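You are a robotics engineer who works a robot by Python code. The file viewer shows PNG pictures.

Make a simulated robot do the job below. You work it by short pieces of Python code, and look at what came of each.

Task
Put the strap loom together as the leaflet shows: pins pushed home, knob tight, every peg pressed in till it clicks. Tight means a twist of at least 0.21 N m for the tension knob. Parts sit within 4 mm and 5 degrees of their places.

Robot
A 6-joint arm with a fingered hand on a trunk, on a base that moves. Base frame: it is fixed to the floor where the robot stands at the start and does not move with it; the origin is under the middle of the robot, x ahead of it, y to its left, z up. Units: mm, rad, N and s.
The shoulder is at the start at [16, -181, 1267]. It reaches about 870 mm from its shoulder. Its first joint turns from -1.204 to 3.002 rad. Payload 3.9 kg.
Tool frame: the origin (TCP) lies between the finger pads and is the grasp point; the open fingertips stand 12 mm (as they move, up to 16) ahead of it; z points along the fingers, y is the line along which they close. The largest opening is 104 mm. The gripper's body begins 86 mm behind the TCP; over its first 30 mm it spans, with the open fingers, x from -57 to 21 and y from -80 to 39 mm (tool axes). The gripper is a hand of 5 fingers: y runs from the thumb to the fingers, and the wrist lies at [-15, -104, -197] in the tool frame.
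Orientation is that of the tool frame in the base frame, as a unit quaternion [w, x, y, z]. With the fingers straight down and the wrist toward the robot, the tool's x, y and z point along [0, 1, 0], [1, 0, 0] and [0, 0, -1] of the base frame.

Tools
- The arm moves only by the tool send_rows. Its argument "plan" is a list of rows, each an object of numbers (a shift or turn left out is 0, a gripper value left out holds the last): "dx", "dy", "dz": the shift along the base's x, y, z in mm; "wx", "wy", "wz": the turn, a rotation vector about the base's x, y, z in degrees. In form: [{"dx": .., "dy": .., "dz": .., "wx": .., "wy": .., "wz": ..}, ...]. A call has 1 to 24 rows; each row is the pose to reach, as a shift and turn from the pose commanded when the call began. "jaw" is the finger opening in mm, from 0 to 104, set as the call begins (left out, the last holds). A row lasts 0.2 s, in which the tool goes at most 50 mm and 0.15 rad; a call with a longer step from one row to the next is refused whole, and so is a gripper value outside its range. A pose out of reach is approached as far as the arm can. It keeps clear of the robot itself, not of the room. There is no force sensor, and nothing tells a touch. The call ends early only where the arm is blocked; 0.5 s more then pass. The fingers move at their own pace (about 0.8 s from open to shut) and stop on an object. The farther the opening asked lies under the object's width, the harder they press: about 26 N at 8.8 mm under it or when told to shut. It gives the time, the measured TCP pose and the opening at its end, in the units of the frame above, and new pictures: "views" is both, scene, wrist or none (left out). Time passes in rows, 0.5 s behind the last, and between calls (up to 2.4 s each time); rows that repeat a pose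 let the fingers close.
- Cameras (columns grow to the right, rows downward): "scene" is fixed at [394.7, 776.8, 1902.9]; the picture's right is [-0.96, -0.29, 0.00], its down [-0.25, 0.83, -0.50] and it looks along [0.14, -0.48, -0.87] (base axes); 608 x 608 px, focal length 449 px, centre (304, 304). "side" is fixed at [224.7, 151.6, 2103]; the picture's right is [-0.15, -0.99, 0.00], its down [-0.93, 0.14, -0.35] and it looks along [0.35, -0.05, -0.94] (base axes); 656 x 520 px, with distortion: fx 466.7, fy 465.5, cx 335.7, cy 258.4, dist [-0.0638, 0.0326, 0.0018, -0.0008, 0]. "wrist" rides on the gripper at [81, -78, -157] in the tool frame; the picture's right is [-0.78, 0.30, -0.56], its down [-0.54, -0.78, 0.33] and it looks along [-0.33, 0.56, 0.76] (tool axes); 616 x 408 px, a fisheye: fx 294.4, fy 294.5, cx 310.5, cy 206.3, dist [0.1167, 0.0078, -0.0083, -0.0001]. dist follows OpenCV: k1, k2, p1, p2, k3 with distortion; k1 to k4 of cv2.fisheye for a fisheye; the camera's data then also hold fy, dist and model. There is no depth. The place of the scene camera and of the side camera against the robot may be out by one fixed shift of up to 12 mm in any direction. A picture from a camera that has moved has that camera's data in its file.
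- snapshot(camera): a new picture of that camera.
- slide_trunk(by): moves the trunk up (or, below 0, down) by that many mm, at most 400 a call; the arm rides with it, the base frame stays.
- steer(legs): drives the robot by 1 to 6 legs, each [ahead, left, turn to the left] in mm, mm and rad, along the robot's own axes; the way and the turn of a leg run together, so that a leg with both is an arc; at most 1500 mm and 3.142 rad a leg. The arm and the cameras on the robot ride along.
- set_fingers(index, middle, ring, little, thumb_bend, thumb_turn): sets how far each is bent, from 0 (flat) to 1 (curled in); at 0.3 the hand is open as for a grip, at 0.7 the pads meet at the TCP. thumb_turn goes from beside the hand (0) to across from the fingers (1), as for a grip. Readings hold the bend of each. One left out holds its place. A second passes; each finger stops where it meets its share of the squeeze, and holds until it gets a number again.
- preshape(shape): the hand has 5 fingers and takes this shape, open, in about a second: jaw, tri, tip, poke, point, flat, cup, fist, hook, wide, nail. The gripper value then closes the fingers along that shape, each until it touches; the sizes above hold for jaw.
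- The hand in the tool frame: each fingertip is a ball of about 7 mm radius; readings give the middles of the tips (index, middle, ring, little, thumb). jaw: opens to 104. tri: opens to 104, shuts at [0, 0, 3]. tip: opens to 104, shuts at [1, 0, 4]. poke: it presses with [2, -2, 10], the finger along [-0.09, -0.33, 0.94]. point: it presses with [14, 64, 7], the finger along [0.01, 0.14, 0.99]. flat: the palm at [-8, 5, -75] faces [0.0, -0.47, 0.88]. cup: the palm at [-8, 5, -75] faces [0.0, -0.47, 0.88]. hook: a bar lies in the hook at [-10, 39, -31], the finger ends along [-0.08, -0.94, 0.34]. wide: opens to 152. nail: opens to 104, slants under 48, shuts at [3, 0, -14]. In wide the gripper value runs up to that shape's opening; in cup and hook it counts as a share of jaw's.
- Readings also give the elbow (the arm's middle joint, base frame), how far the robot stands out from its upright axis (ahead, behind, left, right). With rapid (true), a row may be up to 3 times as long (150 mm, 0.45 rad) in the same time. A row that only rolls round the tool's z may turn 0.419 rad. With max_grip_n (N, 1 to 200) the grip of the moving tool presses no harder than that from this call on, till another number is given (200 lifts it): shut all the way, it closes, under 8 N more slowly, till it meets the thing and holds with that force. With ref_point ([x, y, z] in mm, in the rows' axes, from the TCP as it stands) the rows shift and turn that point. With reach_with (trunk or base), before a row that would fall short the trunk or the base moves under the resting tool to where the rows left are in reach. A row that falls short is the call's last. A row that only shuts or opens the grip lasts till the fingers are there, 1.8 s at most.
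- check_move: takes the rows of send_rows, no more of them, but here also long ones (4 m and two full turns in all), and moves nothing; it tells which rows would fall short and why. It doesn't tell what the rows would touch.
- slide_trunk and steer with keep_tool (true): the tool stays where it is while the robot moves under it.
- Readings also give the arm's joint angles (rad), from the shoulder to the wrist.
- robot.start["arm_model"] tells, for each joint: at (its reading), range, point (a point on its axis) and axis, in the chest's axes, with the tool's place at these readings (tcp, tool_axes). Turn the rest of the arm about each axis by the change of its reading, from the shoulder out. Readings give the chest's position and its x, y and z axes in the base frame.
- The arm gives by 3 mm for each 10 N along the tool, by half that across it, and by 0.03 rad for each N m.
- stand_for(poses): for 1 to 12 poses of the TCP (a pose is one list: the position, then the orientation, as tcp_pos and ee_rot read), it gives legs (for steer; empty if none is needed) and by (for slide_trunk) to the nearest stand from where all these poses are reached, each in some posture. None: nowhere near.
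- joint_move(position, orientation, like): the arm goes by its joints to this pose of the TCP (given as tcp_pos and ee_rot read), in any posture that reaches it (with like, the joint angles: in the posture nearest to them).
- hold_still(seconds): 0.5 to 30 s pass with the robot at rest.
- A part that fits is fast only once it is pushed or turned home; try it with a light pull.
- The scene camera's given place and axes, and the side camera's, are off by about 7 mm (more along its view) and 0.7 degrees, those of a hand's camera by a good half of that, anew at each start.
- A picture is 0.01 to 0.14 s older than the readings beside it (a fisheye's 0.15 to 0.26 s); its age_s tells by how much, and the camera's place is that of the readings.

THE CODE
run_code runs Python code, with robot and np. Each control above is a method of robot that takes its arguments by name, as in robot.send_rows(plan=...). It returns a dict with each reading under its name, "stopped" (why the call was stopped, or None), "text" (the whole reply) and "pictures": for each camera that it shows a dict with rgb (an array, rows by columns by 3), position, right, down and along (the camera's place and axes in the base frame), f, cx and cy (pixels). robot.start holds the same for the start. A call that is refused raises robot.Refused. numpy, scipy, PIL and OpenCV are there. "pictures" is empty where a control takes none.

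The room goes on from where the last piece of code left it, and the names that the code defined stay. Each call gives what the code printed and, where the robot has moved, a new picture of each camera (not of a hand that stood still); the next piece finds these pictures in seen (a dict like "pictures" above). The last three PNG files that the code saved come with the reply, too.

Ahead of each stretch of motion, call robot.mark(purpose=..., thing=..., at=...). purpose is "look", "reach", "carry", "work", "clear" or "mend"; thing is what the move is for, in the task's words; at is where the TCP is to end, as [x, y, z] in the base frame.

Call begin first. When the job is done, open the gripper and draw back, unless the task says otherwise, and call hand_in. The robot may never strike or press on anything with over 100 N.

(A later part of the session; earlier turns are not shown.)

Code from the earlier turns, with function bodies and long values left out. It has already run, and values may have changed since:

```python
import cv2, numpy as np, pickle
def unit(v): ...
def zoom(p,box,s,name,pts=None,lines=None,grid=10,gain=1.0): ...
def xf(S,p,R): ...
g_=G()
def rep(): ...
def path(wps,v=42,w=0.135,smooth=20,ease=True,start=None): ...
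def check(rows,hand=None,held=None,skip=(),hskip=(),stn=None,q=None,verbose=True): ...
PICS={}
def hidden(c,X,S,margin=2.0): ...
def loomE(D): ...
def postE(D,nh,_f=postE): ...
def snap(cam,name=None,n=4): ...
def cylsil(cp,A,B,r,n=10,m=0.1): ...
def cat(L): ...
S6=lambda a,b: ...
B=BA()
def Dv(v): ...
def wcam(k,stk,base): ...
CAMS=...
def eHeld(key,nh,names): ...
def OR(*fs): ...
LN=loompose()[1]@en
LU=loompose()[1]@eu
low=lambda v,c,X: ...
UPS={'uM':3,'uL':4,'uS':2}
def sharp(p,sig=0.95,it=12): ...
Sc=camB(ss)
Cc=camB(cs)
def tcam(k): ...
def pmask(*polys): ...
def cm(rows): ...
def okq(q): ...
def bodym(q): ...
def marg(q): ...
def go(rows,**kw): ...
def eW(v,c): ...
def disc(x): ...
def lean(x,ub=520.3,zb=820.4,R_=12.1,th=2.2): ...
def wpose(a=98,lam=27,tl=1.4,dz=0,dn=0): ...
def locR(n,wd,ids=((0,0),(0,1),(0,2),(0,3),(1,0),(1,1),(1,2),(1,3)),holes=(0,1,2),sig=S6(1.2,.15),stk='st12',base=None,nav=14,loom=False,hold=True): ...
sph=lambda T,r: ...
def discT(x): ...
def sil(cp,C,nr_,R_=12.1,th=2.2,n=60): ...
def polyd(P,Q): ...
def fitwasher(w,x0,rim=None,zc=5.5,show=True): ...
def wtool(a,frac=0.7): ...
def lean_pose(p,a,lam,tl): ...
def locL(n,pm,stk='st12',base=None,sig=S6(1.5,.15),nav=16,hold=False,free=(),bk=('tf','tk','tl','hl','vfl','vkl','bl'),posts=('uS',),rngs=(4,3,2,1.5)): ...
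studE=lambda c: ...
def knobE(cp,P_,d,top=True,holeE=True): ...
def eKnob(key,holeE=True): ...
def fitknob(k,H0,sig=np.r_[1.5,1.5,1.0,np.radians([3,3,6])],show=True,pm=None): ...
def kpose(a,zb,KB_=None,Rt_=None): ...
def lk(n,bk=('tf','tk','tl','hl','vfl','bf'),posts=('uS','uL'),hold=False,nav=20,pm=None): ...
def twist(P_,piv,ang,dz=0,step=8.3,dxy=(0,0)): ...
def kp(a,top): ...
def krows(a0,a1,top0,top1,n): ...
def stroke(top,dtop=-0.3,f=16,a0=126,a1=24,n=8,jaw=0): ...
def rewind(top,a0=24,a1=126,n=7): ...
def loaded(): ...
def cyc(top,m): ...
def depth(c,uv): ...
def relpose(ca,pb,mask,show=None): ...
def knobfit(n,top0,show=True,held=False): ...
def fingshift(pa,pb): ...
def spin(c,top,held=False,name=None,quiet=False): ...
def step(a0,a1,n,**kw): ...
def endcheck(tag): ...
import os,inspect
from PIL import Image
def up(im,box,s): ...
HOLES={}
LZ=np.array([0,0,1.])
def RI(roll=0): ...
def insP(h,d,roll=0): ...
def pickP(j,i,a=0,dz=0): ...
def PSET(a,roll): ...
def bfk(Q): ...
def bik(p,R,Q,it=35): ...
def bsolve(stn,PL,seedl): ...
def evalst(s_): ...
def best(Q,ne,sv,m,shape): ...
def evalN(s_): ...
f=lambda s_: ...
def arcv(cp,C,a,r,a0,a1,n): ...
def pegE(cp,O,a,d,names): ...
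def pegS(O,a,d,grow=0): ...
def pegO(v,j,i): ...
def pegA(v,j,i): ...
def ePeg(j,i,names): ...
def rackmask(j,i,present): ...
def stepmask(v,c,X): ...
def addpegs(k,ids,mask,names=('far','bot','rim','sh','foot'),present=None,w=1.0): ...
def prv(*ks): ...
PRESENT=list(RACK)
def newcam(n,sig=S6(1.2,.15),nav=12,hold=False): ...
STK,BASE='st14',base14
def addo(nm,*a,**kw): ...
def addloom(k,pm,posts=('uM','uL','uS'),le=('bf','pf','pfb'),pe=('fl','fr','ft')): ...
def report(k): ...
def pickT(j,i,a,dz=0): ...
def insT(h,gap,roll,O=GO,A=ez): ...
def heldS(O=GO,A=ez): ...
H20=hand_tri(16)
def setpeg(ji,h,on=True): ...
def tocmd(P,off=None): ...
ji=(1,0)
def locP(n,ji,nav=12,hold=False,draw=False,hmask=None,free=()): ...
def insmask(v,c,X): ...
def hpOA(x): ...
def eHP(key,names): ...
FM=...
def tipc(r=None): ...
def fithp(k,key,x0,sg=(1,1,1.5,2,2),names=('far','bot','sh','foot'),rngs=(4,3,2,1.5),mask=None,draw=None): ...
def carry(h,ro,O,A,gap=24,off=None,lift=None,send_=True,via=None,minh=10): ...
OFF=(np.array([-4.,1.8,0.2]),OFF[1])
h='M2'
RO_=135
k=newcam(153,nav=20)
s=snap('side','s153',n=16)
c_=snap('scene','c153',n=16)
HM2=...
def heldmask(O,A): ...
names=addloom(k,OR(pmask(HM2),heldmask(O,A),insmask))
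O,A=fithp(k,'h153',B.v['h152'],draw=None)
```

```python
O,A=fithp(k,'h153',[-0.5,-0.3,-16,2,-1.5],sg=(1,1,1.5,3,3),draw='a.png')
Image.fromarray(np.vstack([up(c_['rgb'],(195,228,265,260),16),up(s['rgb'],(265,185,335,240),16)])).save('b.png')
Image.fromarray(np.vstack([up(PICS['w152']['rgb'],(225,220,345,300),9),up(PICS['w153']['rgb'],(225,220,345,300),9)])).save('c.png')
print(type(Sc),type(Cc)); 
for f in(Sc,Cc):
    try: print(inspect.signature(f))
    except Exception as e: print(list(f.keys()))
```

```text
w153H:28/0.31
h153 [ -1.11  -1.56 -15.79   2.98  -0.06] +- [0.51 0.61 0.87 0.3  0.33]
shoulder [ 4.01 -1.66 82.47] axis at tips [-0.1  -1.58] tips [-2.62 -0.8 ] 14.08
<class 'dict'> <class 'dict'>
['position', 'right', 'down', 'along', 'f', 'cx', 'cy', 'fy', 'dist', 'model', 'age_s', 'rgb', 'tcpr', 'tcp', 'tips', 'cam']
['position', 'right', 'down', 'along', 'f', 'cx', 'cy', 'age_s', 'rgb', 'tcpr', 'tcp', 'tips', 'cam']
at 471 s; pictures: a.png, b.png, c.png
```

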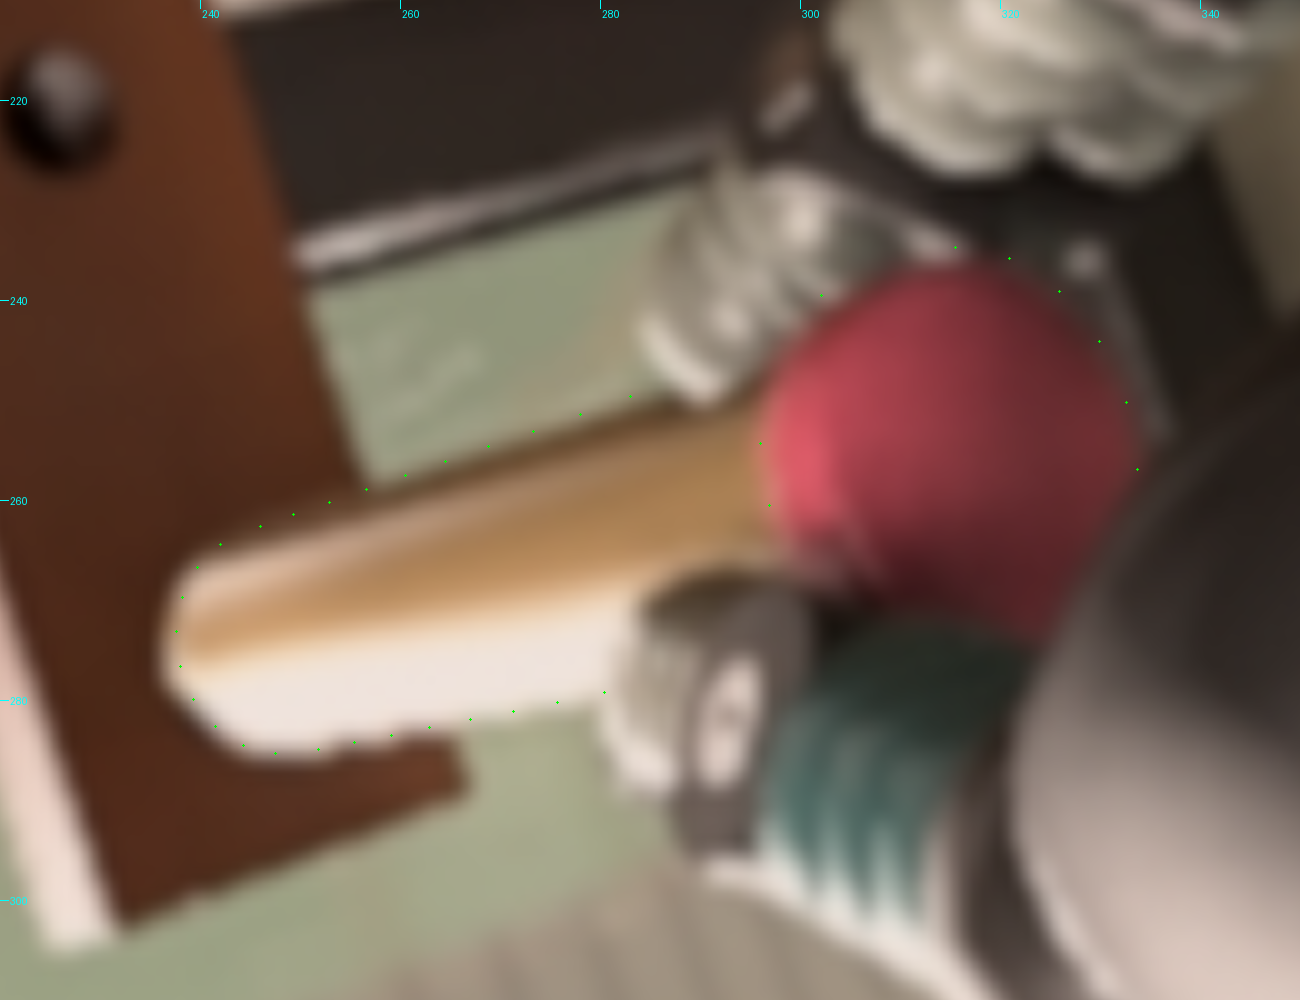

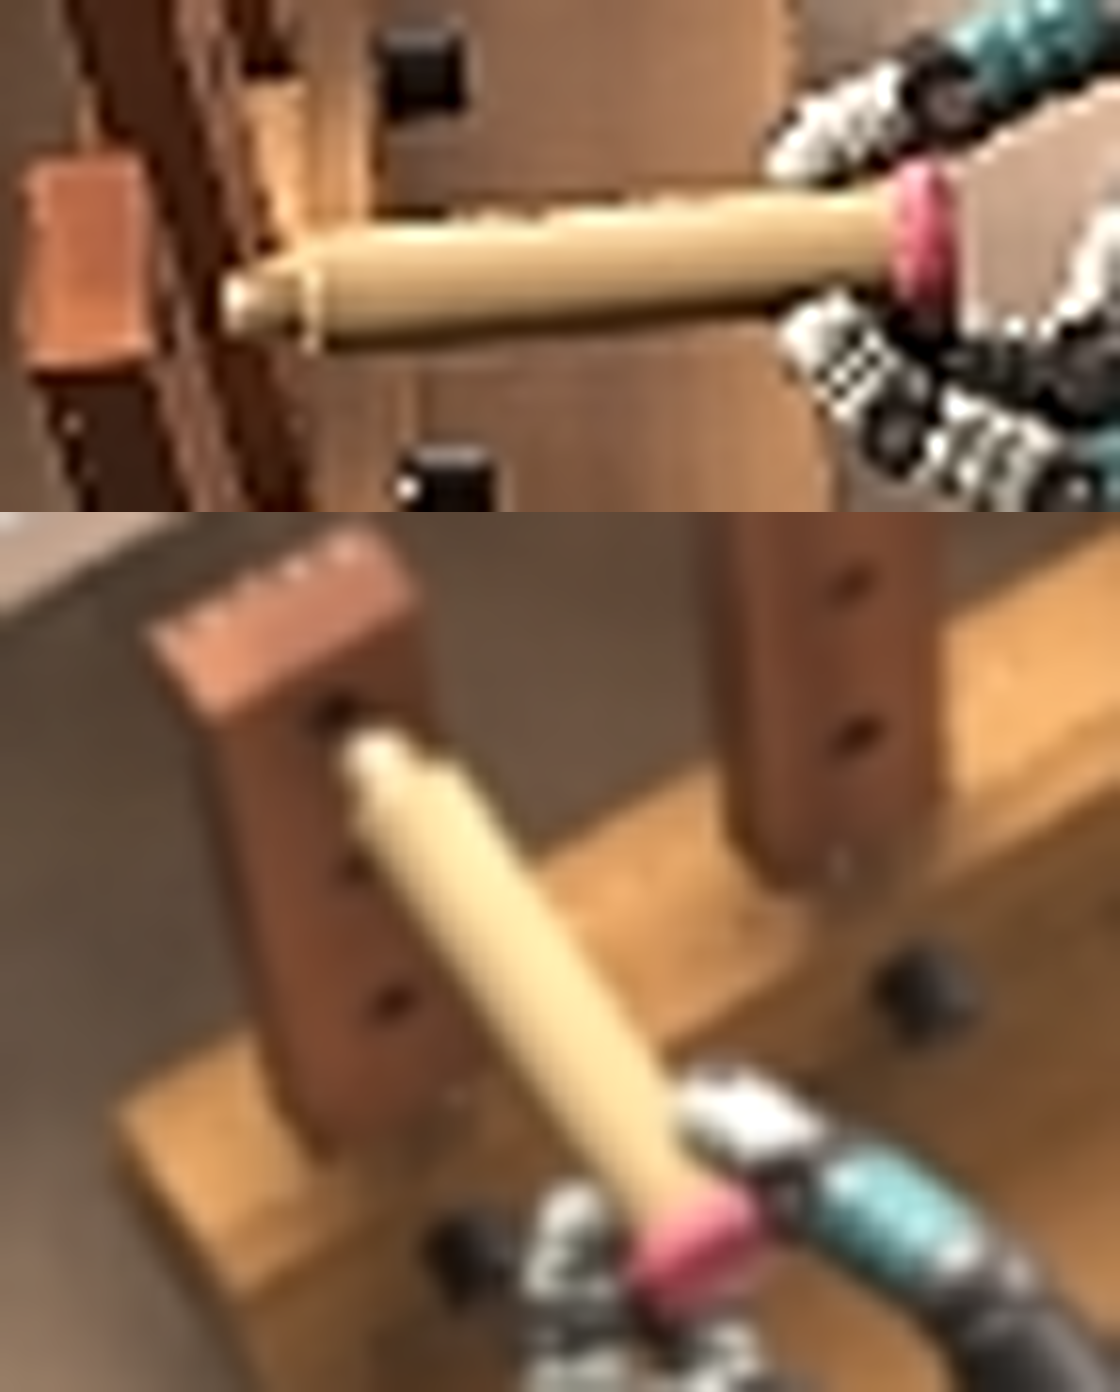

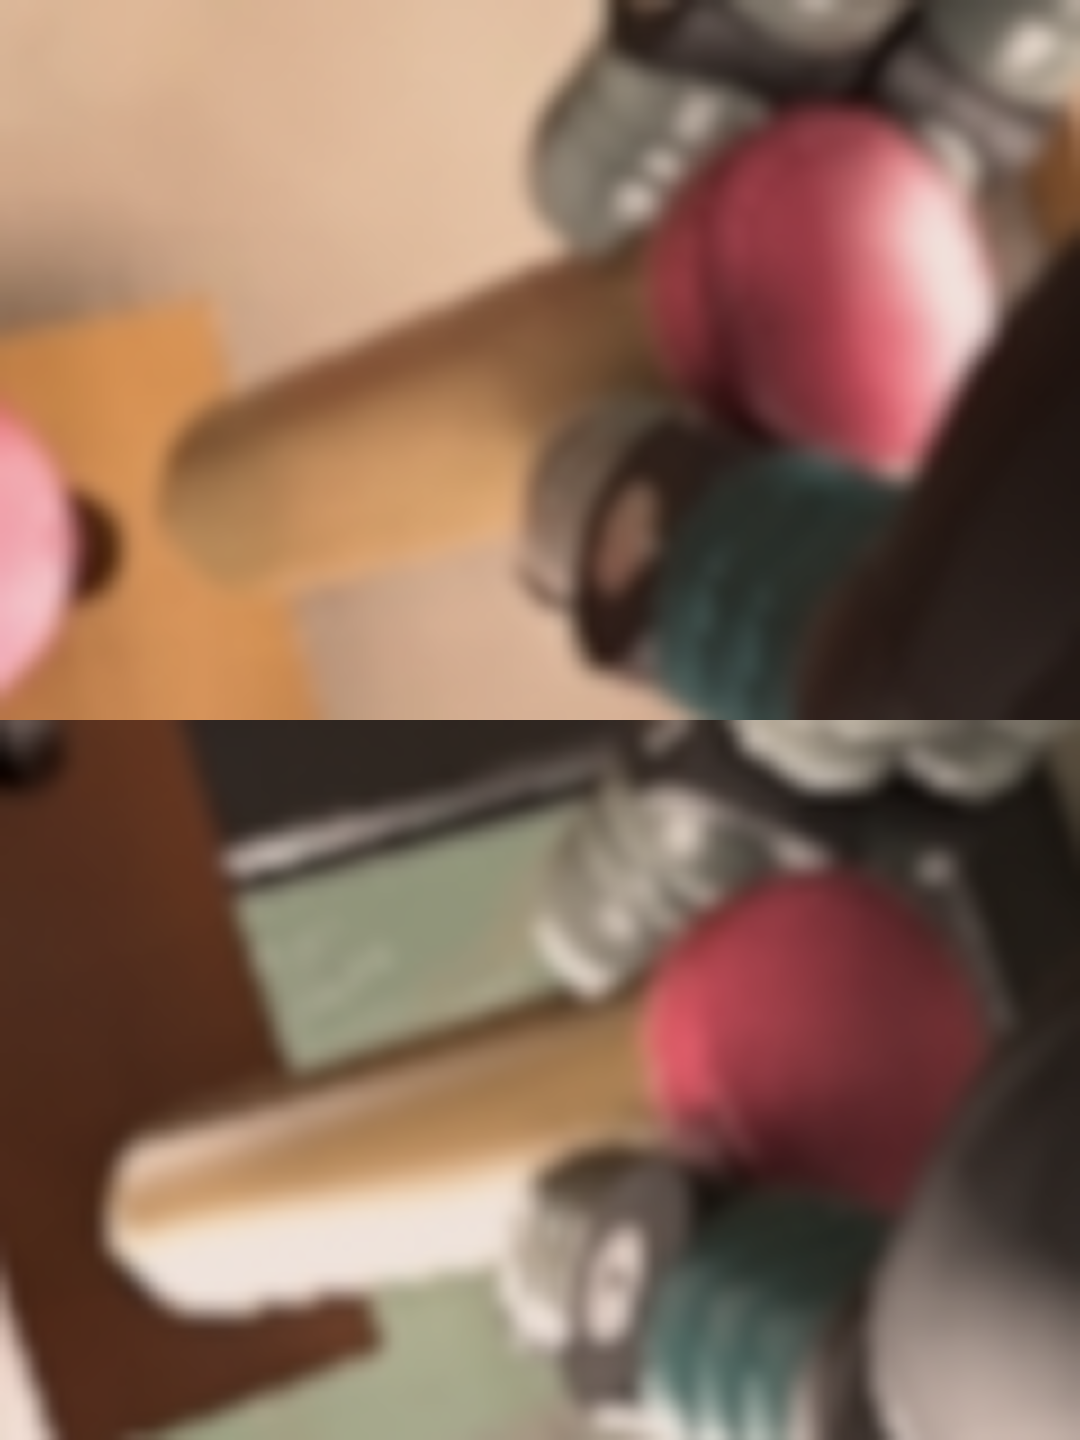

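```python
src='''
def fixcam(k,C0):
    B.par('o'+k,[0,0],[1,1]); base={q:v for q,v in C0.items() if not q.startswith(('img','rgb','g'))}; base['rgb']=PICS[k]['rgb']
    return lambda v:dict(base,cx=C0['cx']+v['o'+k][0],cy=C0['cy']+v['o'+k][1])
def worldOA(v,k,key):
    P=CAMS[k](v)['tcpc']; O,A=hpOA(v[key]); return P[0]+P[1]@O,P[1]@A
def pegSide(cp,O,a,d,t0=32):
    rh,hr,rs,Ls,rt,Lt=d; E=cylsil(cp,O+a*t0,O+a*Ls,rs,14,0.04)+cylsil(cp,O+a*(Ls+3),O+a*(Ls+Lt-3),rt,3,0.1)
    return E
def eSide(k,key): return lambda v,c:cat(pegSide(c['position'],*worldOA(v,k,key),v['pg']))
'''
open('peg2.py','w').write(src); exec(src)
B.v['pg'][5]=11.5; B.m['pg'][5]=11.5
k=newcam(154,nav=20,hold=True); s=snap('side','s154',n=16); c_=snap('scene','c154',n=16); rep()
Image.fromarray(np.vstack([up(PICS['w153']['rgb'],(225,220,345,300),9),up(PICS['w154']['rgb'],(225,220,345,300),9)])).save('c.png')
O,A=fithp(k,'h154',B.v['h153'],sg=(1,1,1.5,3,3))
print(list(postE(Dv(B.v),3)),list(loomE(Dv(B.v))))
```

```text
t=471.6 tcp=[ 179.9  726.5 1000. ] err=[-0.7  2.8 -1.4] [0.12 0.08 0.03]deg open=9.8 q=[ 0.63  0.04  1.31  0.1  -0.78 -2.32] stop=None
w154H:16/0.37
h154 [ -2.24  -1.88 -16.87   3.73   0.7 ] +- [0.47 0.6  0.95 0.37 0.39]
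shoulder [ 4.17 -0.68 81.3 ] axis at tips [-0.92 -1.63] tips [-3.22 -0.49] 14.93
['fl', 'fr', 'ft', 'fb', 'bl', 'br', 'bt', 'bb', 'elt', 'elb', 'ert', 'erb', 'pin', 'h0', 'h1', 'h2'] ['bf', 'bb', 'bl', 'br', 'm0f', 'm0b', 'm0l', 'm0r', 'h0', 'm1f', 'm1b', 'm1l', 'm1r', 'h1', 'm2f', 'm2b', 'm2l', 'm2r', 'h2', 'pf', 'pl', 'pr', 'pfb']
at 472 s; pictures: scene, wrist, side, c.png
```

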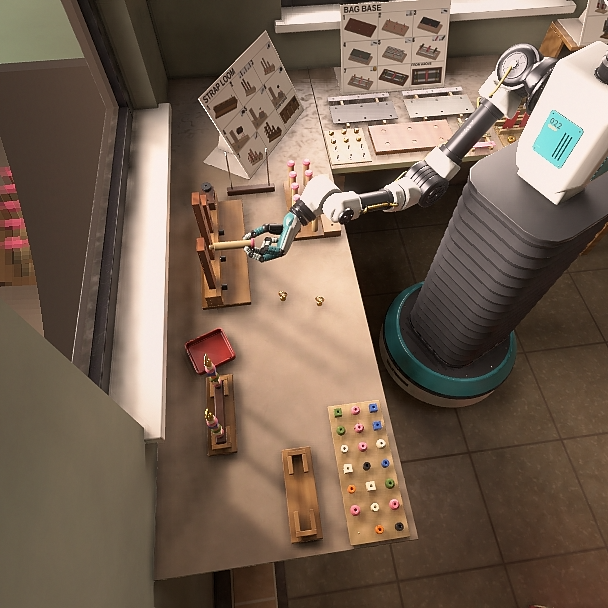

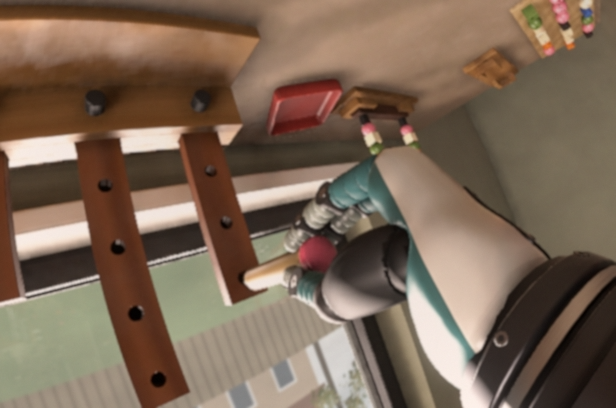

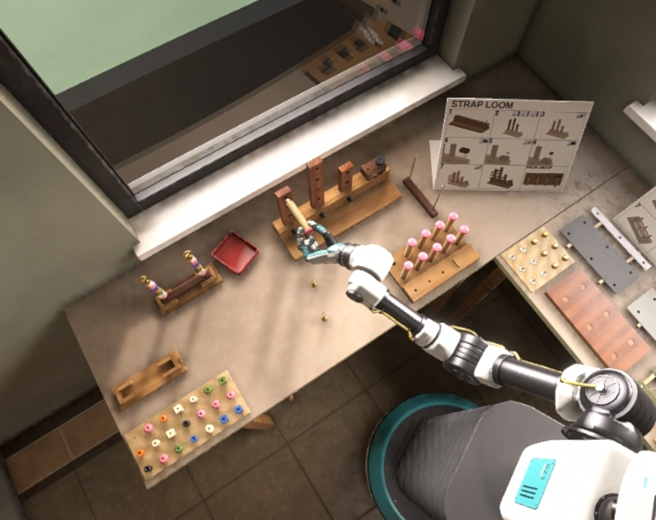

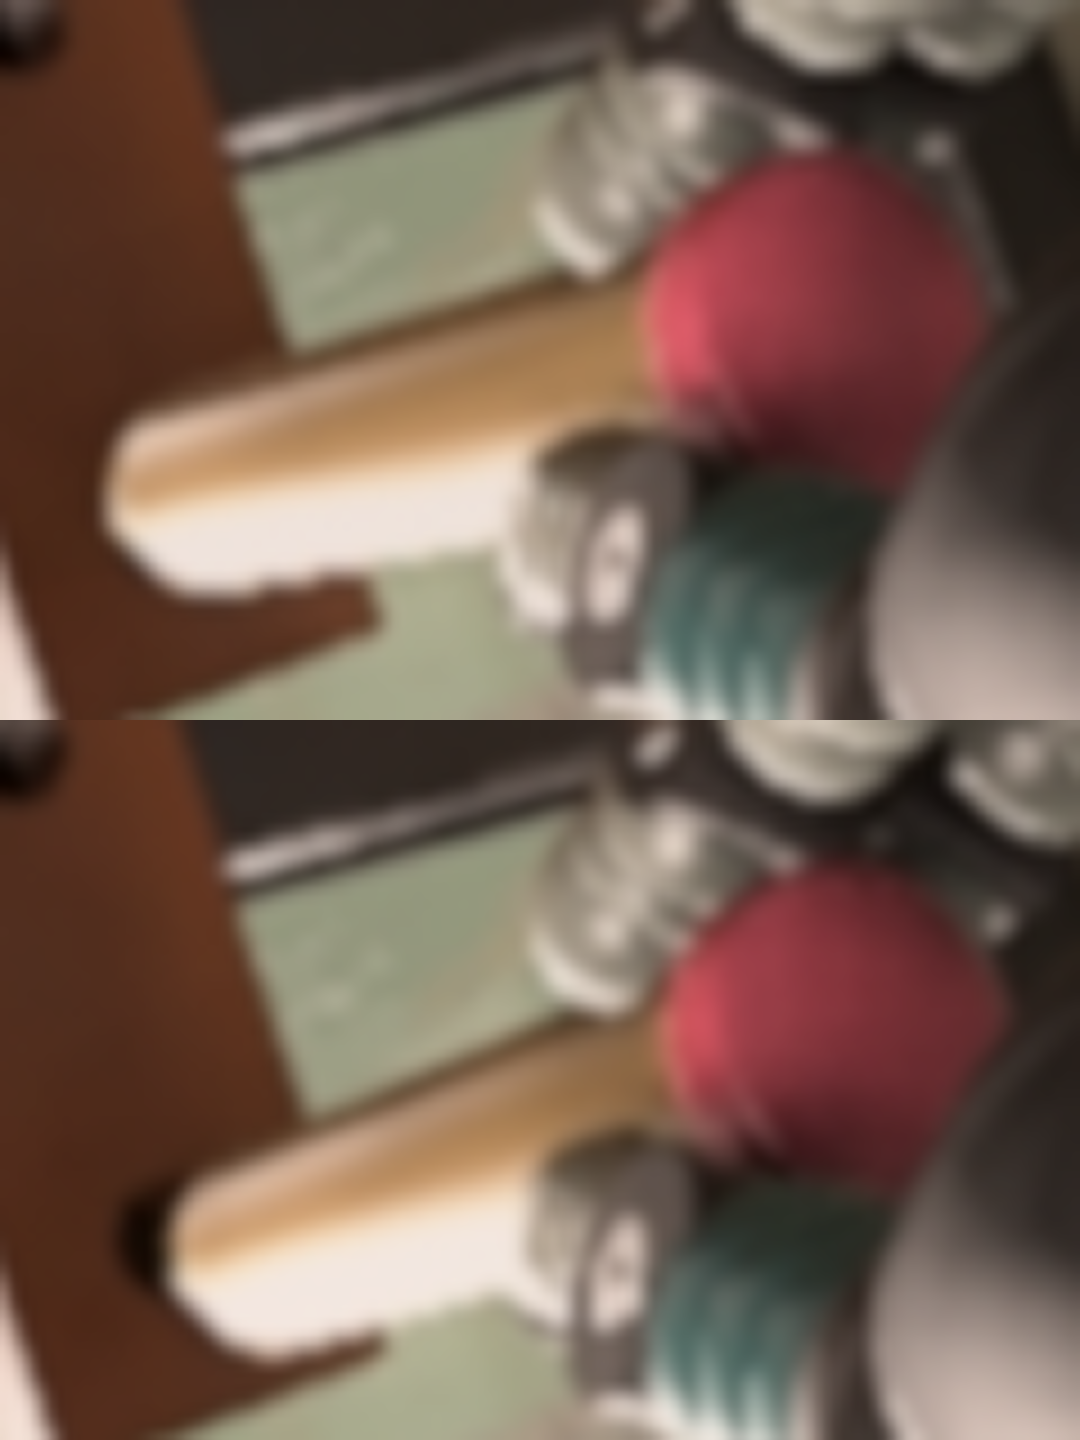

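```python
print(g_.r['text'])
for n in(151,152,153,154): print(n,PICS['w%d'%n]['tips'].round(1).tolist())
Image.fromarray(np.vstack([np.hstack([up(sharp(PICS['w%d'%n]),(225,150,415,335),4) for n in r]) for r in((151,152),(153,154))])).save('a.png')
Image.fromarray(np.vstack([up(PICS[q]['rgb'],(195,215,300,275),12) for q in('c153','c154')])).save('b.png')
```

```text
time: 471.6
tcp_pos: [736.0, 136.1, 1000.0]
ee_rot: [0.699, -0.404, 0.578, -0.12]
opening: 9.8
shape: tri
bend: [0.7, 0.66, 1.0, 1.0, 0.64, 1.0]
fingertips: [[8.7, 8.5, 4.0], [-11.4, 12.0, 3.7], [-24.8, -4.3, -65.8], [-37.4, -5.5, -70.7], [0.7, -14.9, 2.9]]
joint angles: [0.628, 0.037, 0.0, 1.309, 0.105, -0.78, -2.32]
elbow: [340.2, -194.1, 1015.5]
trunk travel left (down, up): [-373.0, 84.0]
robot x, y, heading: [47.1, -242.5, 0.883]
stands out: [753.0, 324.0, 295.0, 312.0]
chest position: [35.0, -264.9, 1268.7]
chest axes: [[0.6351, 0.7722, -0.0216], [-0.7723, 0.6352, 0.0021], [0.0154, 0.0154, 0.9998]]
151 [[11.2, 8.5, 3.0], [-7.5, 12.3, 3.8], [-24.9, -7.0, -60.9], [-36.4, -7.4, -65.8], [-0.4, -14.0, 1.8]]
152 [[9.9, 9.2, 4.4], [-8.9, 11.8, 4.8], [-24.9, -5.0, -64.4], [-36.6, -5.9, -71.2], [-0.4, -14.0, 1.8]]
153 [[9.1, 7.0, 3.0], [-8.9, 11.8, 4.8], [-24.8, -4.3, -65.8], [-37.4, -5.5, -70.7], [-1.1, -14.8, 3.2]]
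154 [[8.7, 8.5, 4.0], [-11.4, 12.0, 3.7], [-24.8, -4.3, -65.8], [-37.4, -5.5, -70.7], [0.7, -14.9, 2.9]]
at 472 s; pictures: a.png, b.png
```

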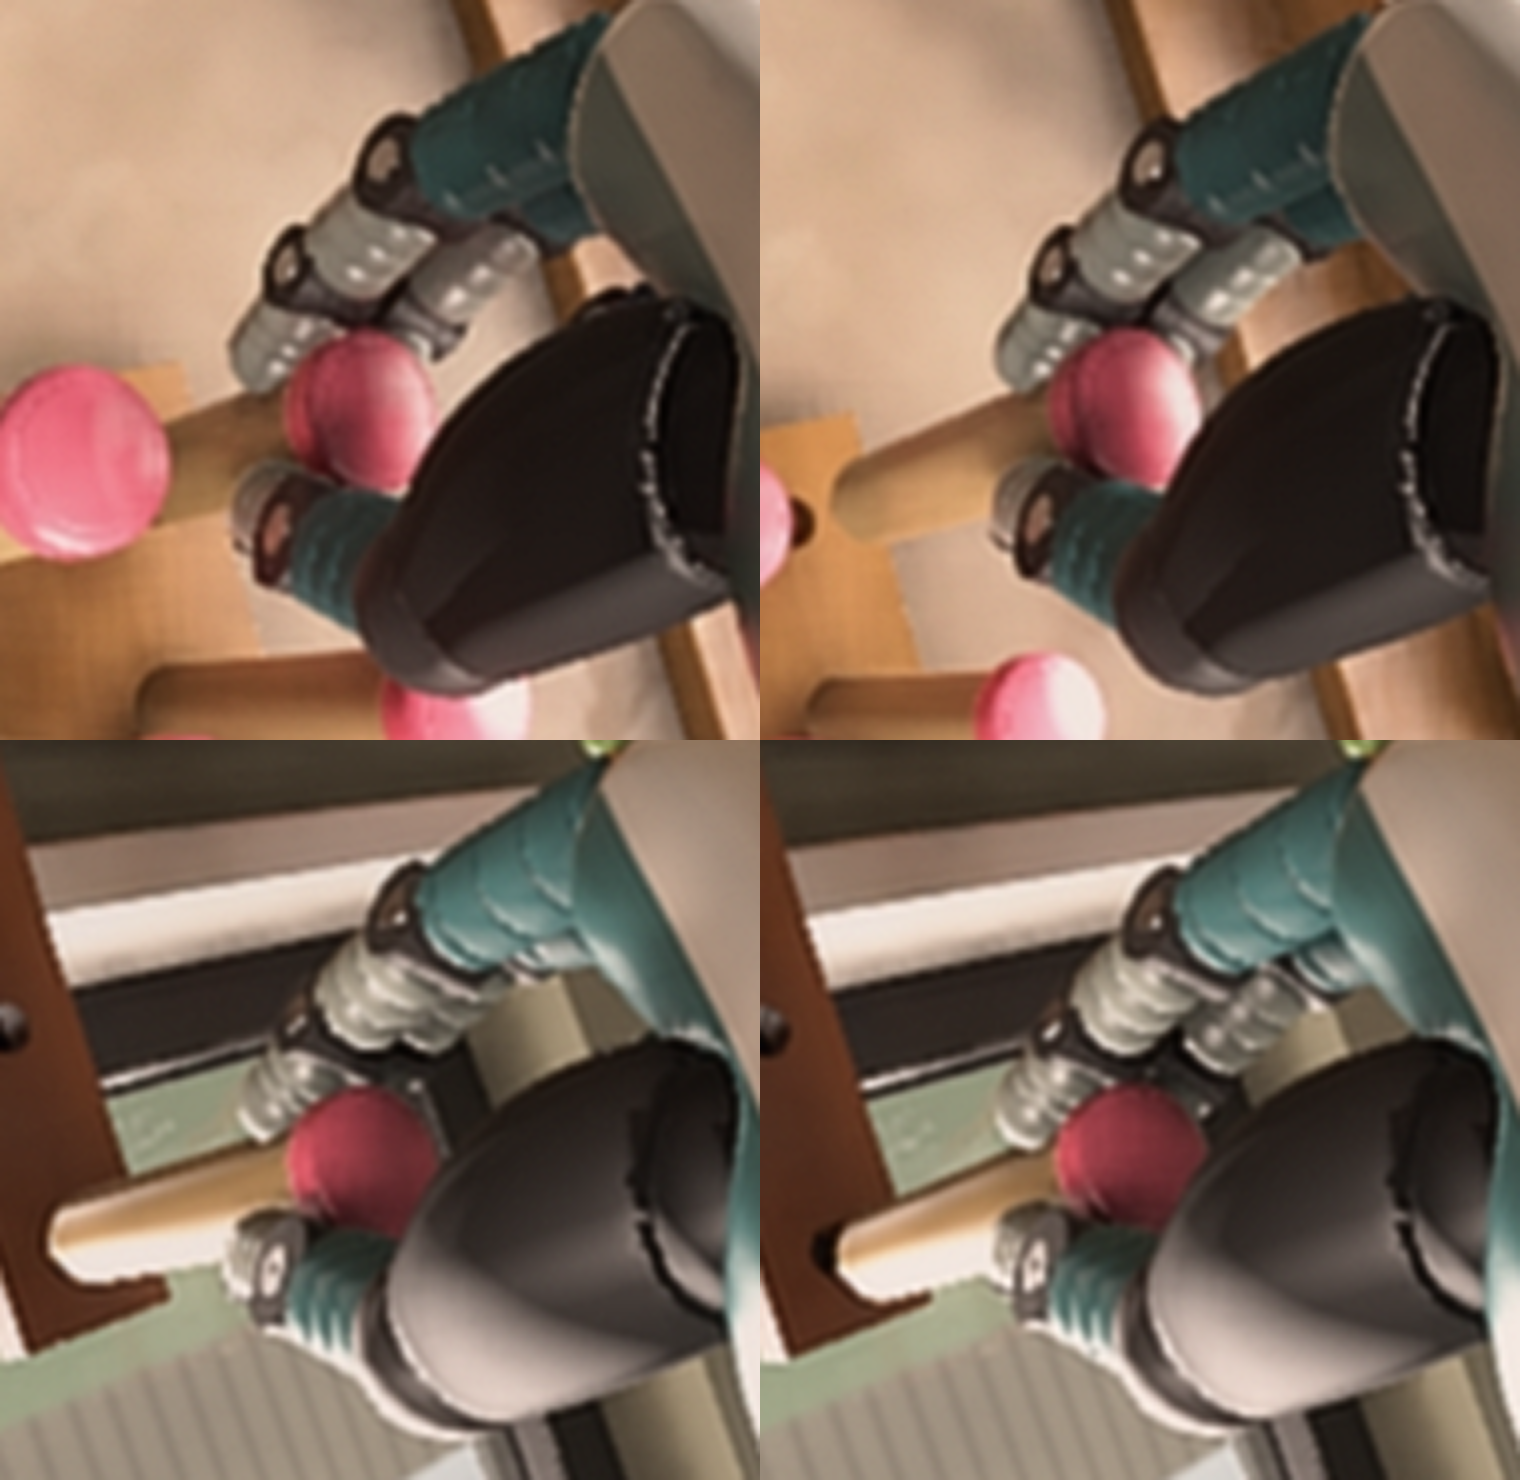

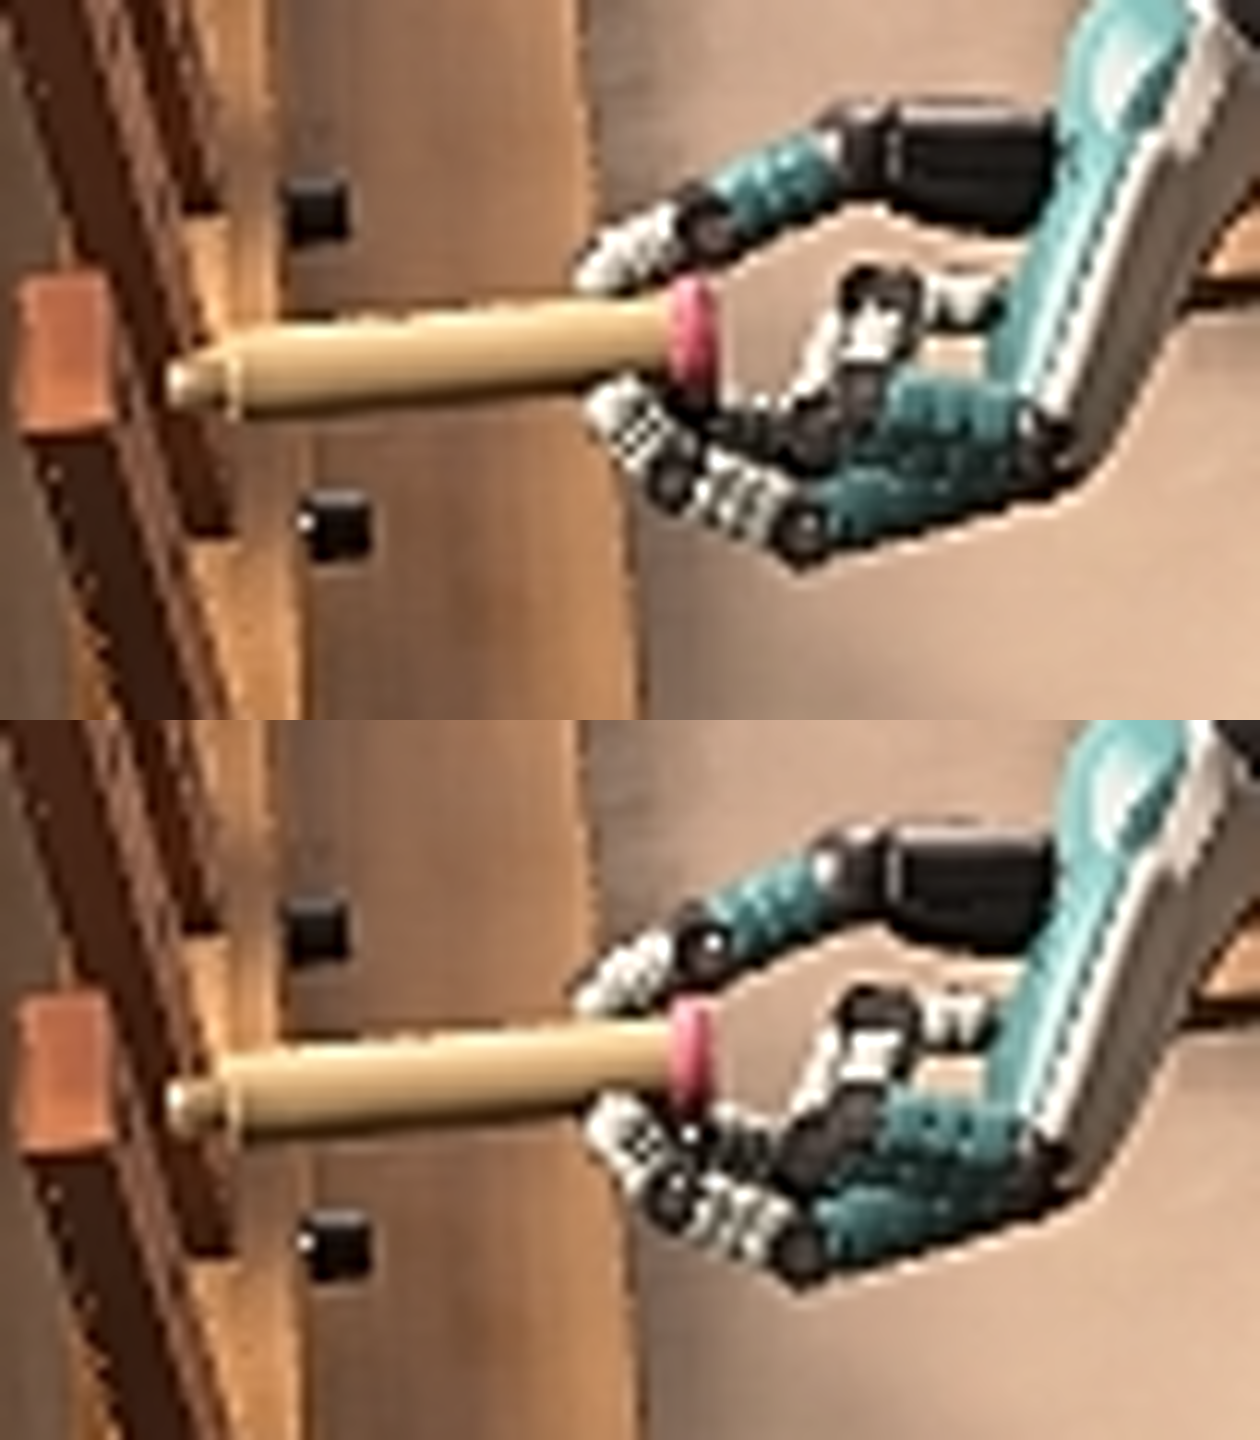

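```python
ims=[]
for n in(155,156):
    k=newcam(n,nav=8,hold=True); snap('scene','c%d'%n,n=4); print(g_.r['time'],g_.r['fingertips'],g_.r['bend'],g_.r['opening'],PICS[k]['age_s'])
Image.fromarray(np.vstack([np.hstack([up(sharp(PICS['w%d'%n]),(225,150,415,335),4) for n in r]) for r in((153,154),(155,156))])).save('a.png')
Image.fromarray(np.vstack([up(PICS[q]['rgb'],(195,225,300,265),10) for q in('c153','c154','c155','c156')])).save('b.png')
```

```text
472.1 [[7.3, 8.2, 4.4], [-11.4, 12.0, 3.7], [-24.8, -4.3, -65.8], [-37.4, -5.5, -70.7], [0.7, -14.9, 2.9]] [0.7, 0.66, 1.0, 1.0, 0.64, 1.0] 9.9 0.226
472.6 [[7.3, 8.2, 4.4], [-11.4, 12.0, 3.7], [-24.8, -4.3, -65.8], [-37.4, -5.5, -70.7], [0.7, -14.9, 2.9]] [0.7, 0.66, 1.0, 1.0, 0.64, 1.0] 9.9 0.235
at 473 s; pictures: scene, wrist, side, a.png, b.png
```

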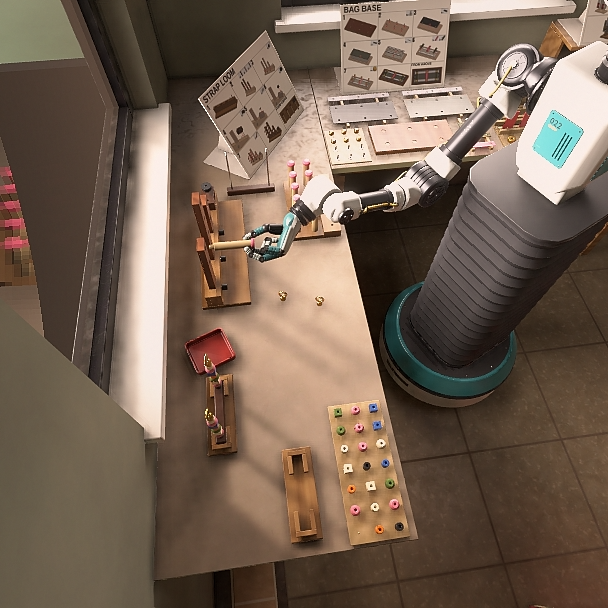

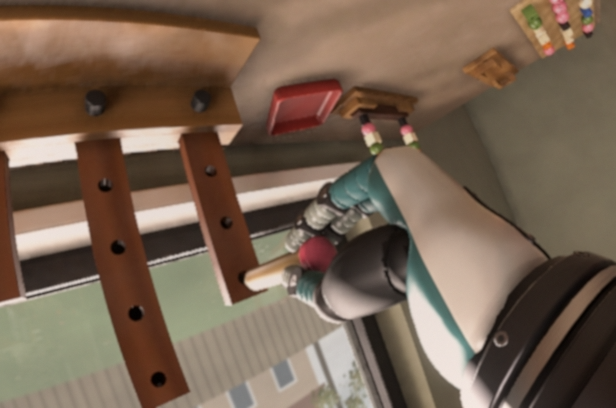

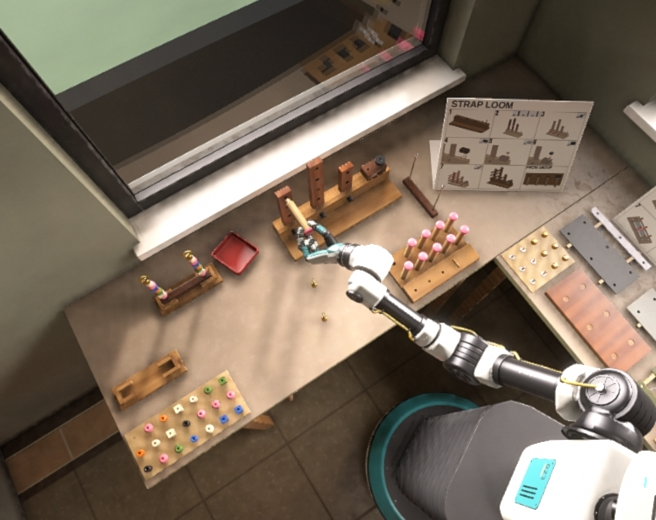

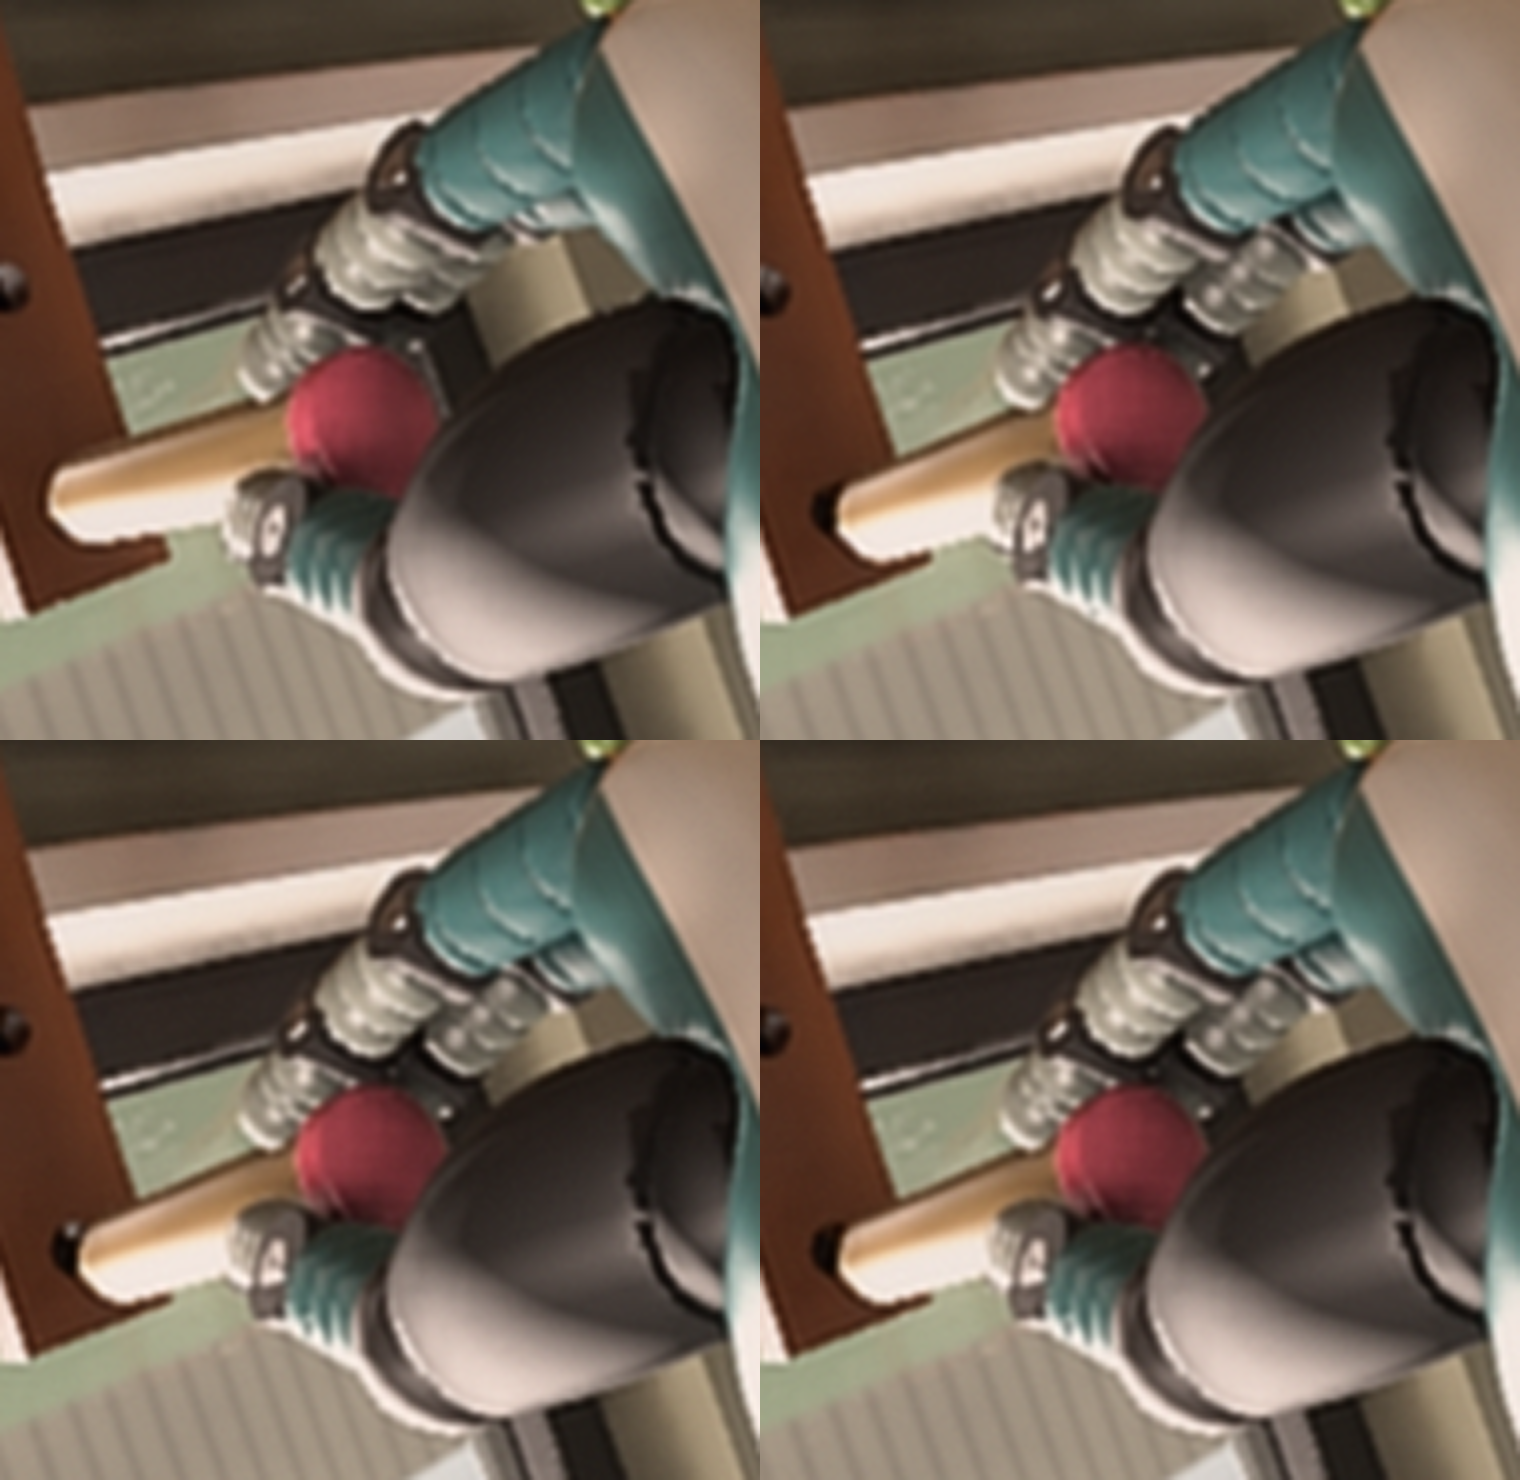

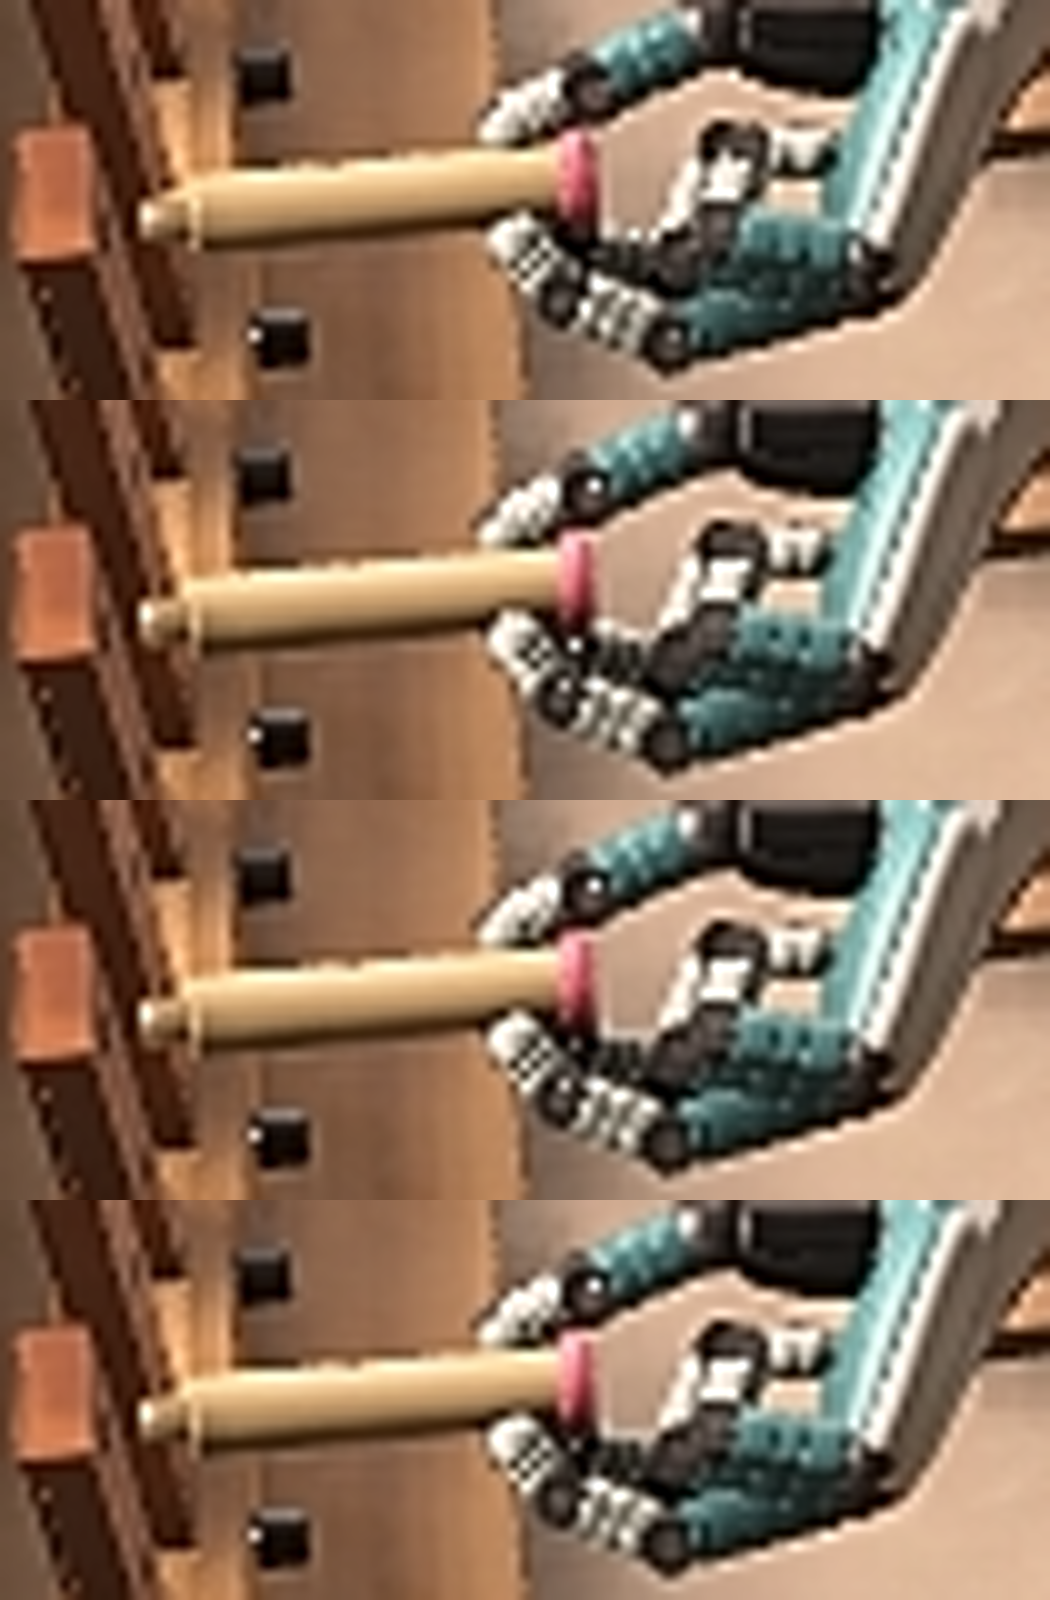

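```python
def addfix(n,uk,key,k,t0=32):
    """side and scene views of the held peg, each tied to the post's edges beside it"""
    names=[]; fr=[]
    for pre,C0 in(('s',Sc),('c',Cc)):
        q=pre+str(n); cf=fixcam(q,C0); fr.append('o'+q)
        hm_=lambda v,c,X:hidden(c,X,xf(np.vstack([H20,heldS(*hpOA(v[key]))]),*CAMS[k](v)['tcpc']),5)
        ed=['fl','fr','ft','bt','elt','ert'] if pre=='s' else ['ft','bt','elt','ert','bl']
        for u_ in uk: names.append(addo(q+u_,cf,eHeld(u_,UPS[u_],ed),OR(hm_,low,insmask)))
        names.append(addo(q+'H',cf,eSide(k,key),lambda v,c,X:hidden(c,X,xf(H20,*CAMS[k](v)['tcpc']),2)))
    return names,fr
k='w156'; snap('wrist',k,n=20); CAMS[k]=wcam(k,STK,BASE); B.sg['d'+k]=S6(1.2,.15); snap('side','s156',n=16); snap('scene','c156',n=16)
names=addloom(k,OR(pmask(HM2),heldmask(O,A),insmask))
B.solve(['d'+k],only=names,rngs=(5,3,2,1.5)); c,now=report(k)
O,A=fithp(k,'h156',[-1,-0.5,-16,-0.5,-1.5],sg=(1,1,1.5,3,3),draw='a.png')
def tiperr(now,O,A,h):
    Ow,Aw=now[0]+now[1]@O,now[1]@A; t=Ow+Aw*(B.v['pg'][3]+B.v['pg'][5]-1.5)-HOLES[h]; Ml=np.array([LU,LN,LZ])
    print('tenon - hole (u,n,z)',(Ml@t).round(2),'shoulder gap %.2f'%-(LN@(Ow+Aw*B.v['pg'][3]-HOLES[h])),'axis deg (u,z)',np.degrees((Ml@Aw)[[0,2]]).round(2)); return Ml@t
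tiperr(now,O,A,h)
nf,fr=addfix(156,['uM'],'h156',k)
B.solve(fr,only=[n for n in nf if not n.endswith('H')],rngs=(2,1.5)); prv(*fr)
B.solve(fr+['h156'],only=nf+[k+'H'],rngs=(2,1.5,1.5)); prv('h156',*fr); O,A=hpOA(B.v['h156']); tiperr(now,O,A,h)
B.draw([n for n in nf if n[0]=='s'],(260,175,340,245),14,'b.png'); B.draw([n for n in nf if n[0]=='c'],(185,220,275,280),14,'c.png');
```

```text
w156L:72/0.24 w156m:47/0.10 w156y:32/0.09 w156l:63/0.10 w156x:62/0.17 w156s:15/0.36 w156z:0/-1.00
w156 [ 177.6  726.1 1001.8] -cmd [-3.03  2.36  0.4 ] [ 0.12  0.06 -0.17] sd [0.16 0.22 0.21]
w156H:28/0.13
h156 [ -2.29  -1.27 -16.73  -0.64  -0.75] +- [0.47 0.62 0.97 0.23 0.32]
shoulder [-3.38 -2.56 81.64] axis at tips [-2.51 -1.53] tips [-4.3  -0.98] 14.79
tenon - hole (u,n,z) [  0.43 -13.95   4.9 ] shoulder gap 23.94 axis deg (u,z) [0.02 1.31]
s156uM:46/0.07 c156uM:45/0.11
os156 [-0.08 -0.04] +- [0.12 0.15]
oc156 [0.1  0.09] +- [0.11 0.2 ]
w156H:30/0.16 s156uM:46/0.05 s156H:34/0.43 c156uM:45/0.11 c156H:32/0.09
h156 [ -2.46  -1.1  -16.37  -0.57  -0.81] +- [0.36 0.43 0.67 0.23 0.26]
os156 [-0.06 -0.06] +- [0.11 0.14]
oc156 [0.13 0.24] +- [0.11 0.13]
tenon - hole (u,n,z) [  0.36 -13.59   4.89] shoulder gap 23.59 axis deg (u,z) [0.11 1.29]
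at 473 s; pictures: a.png, b.png, c.png
```

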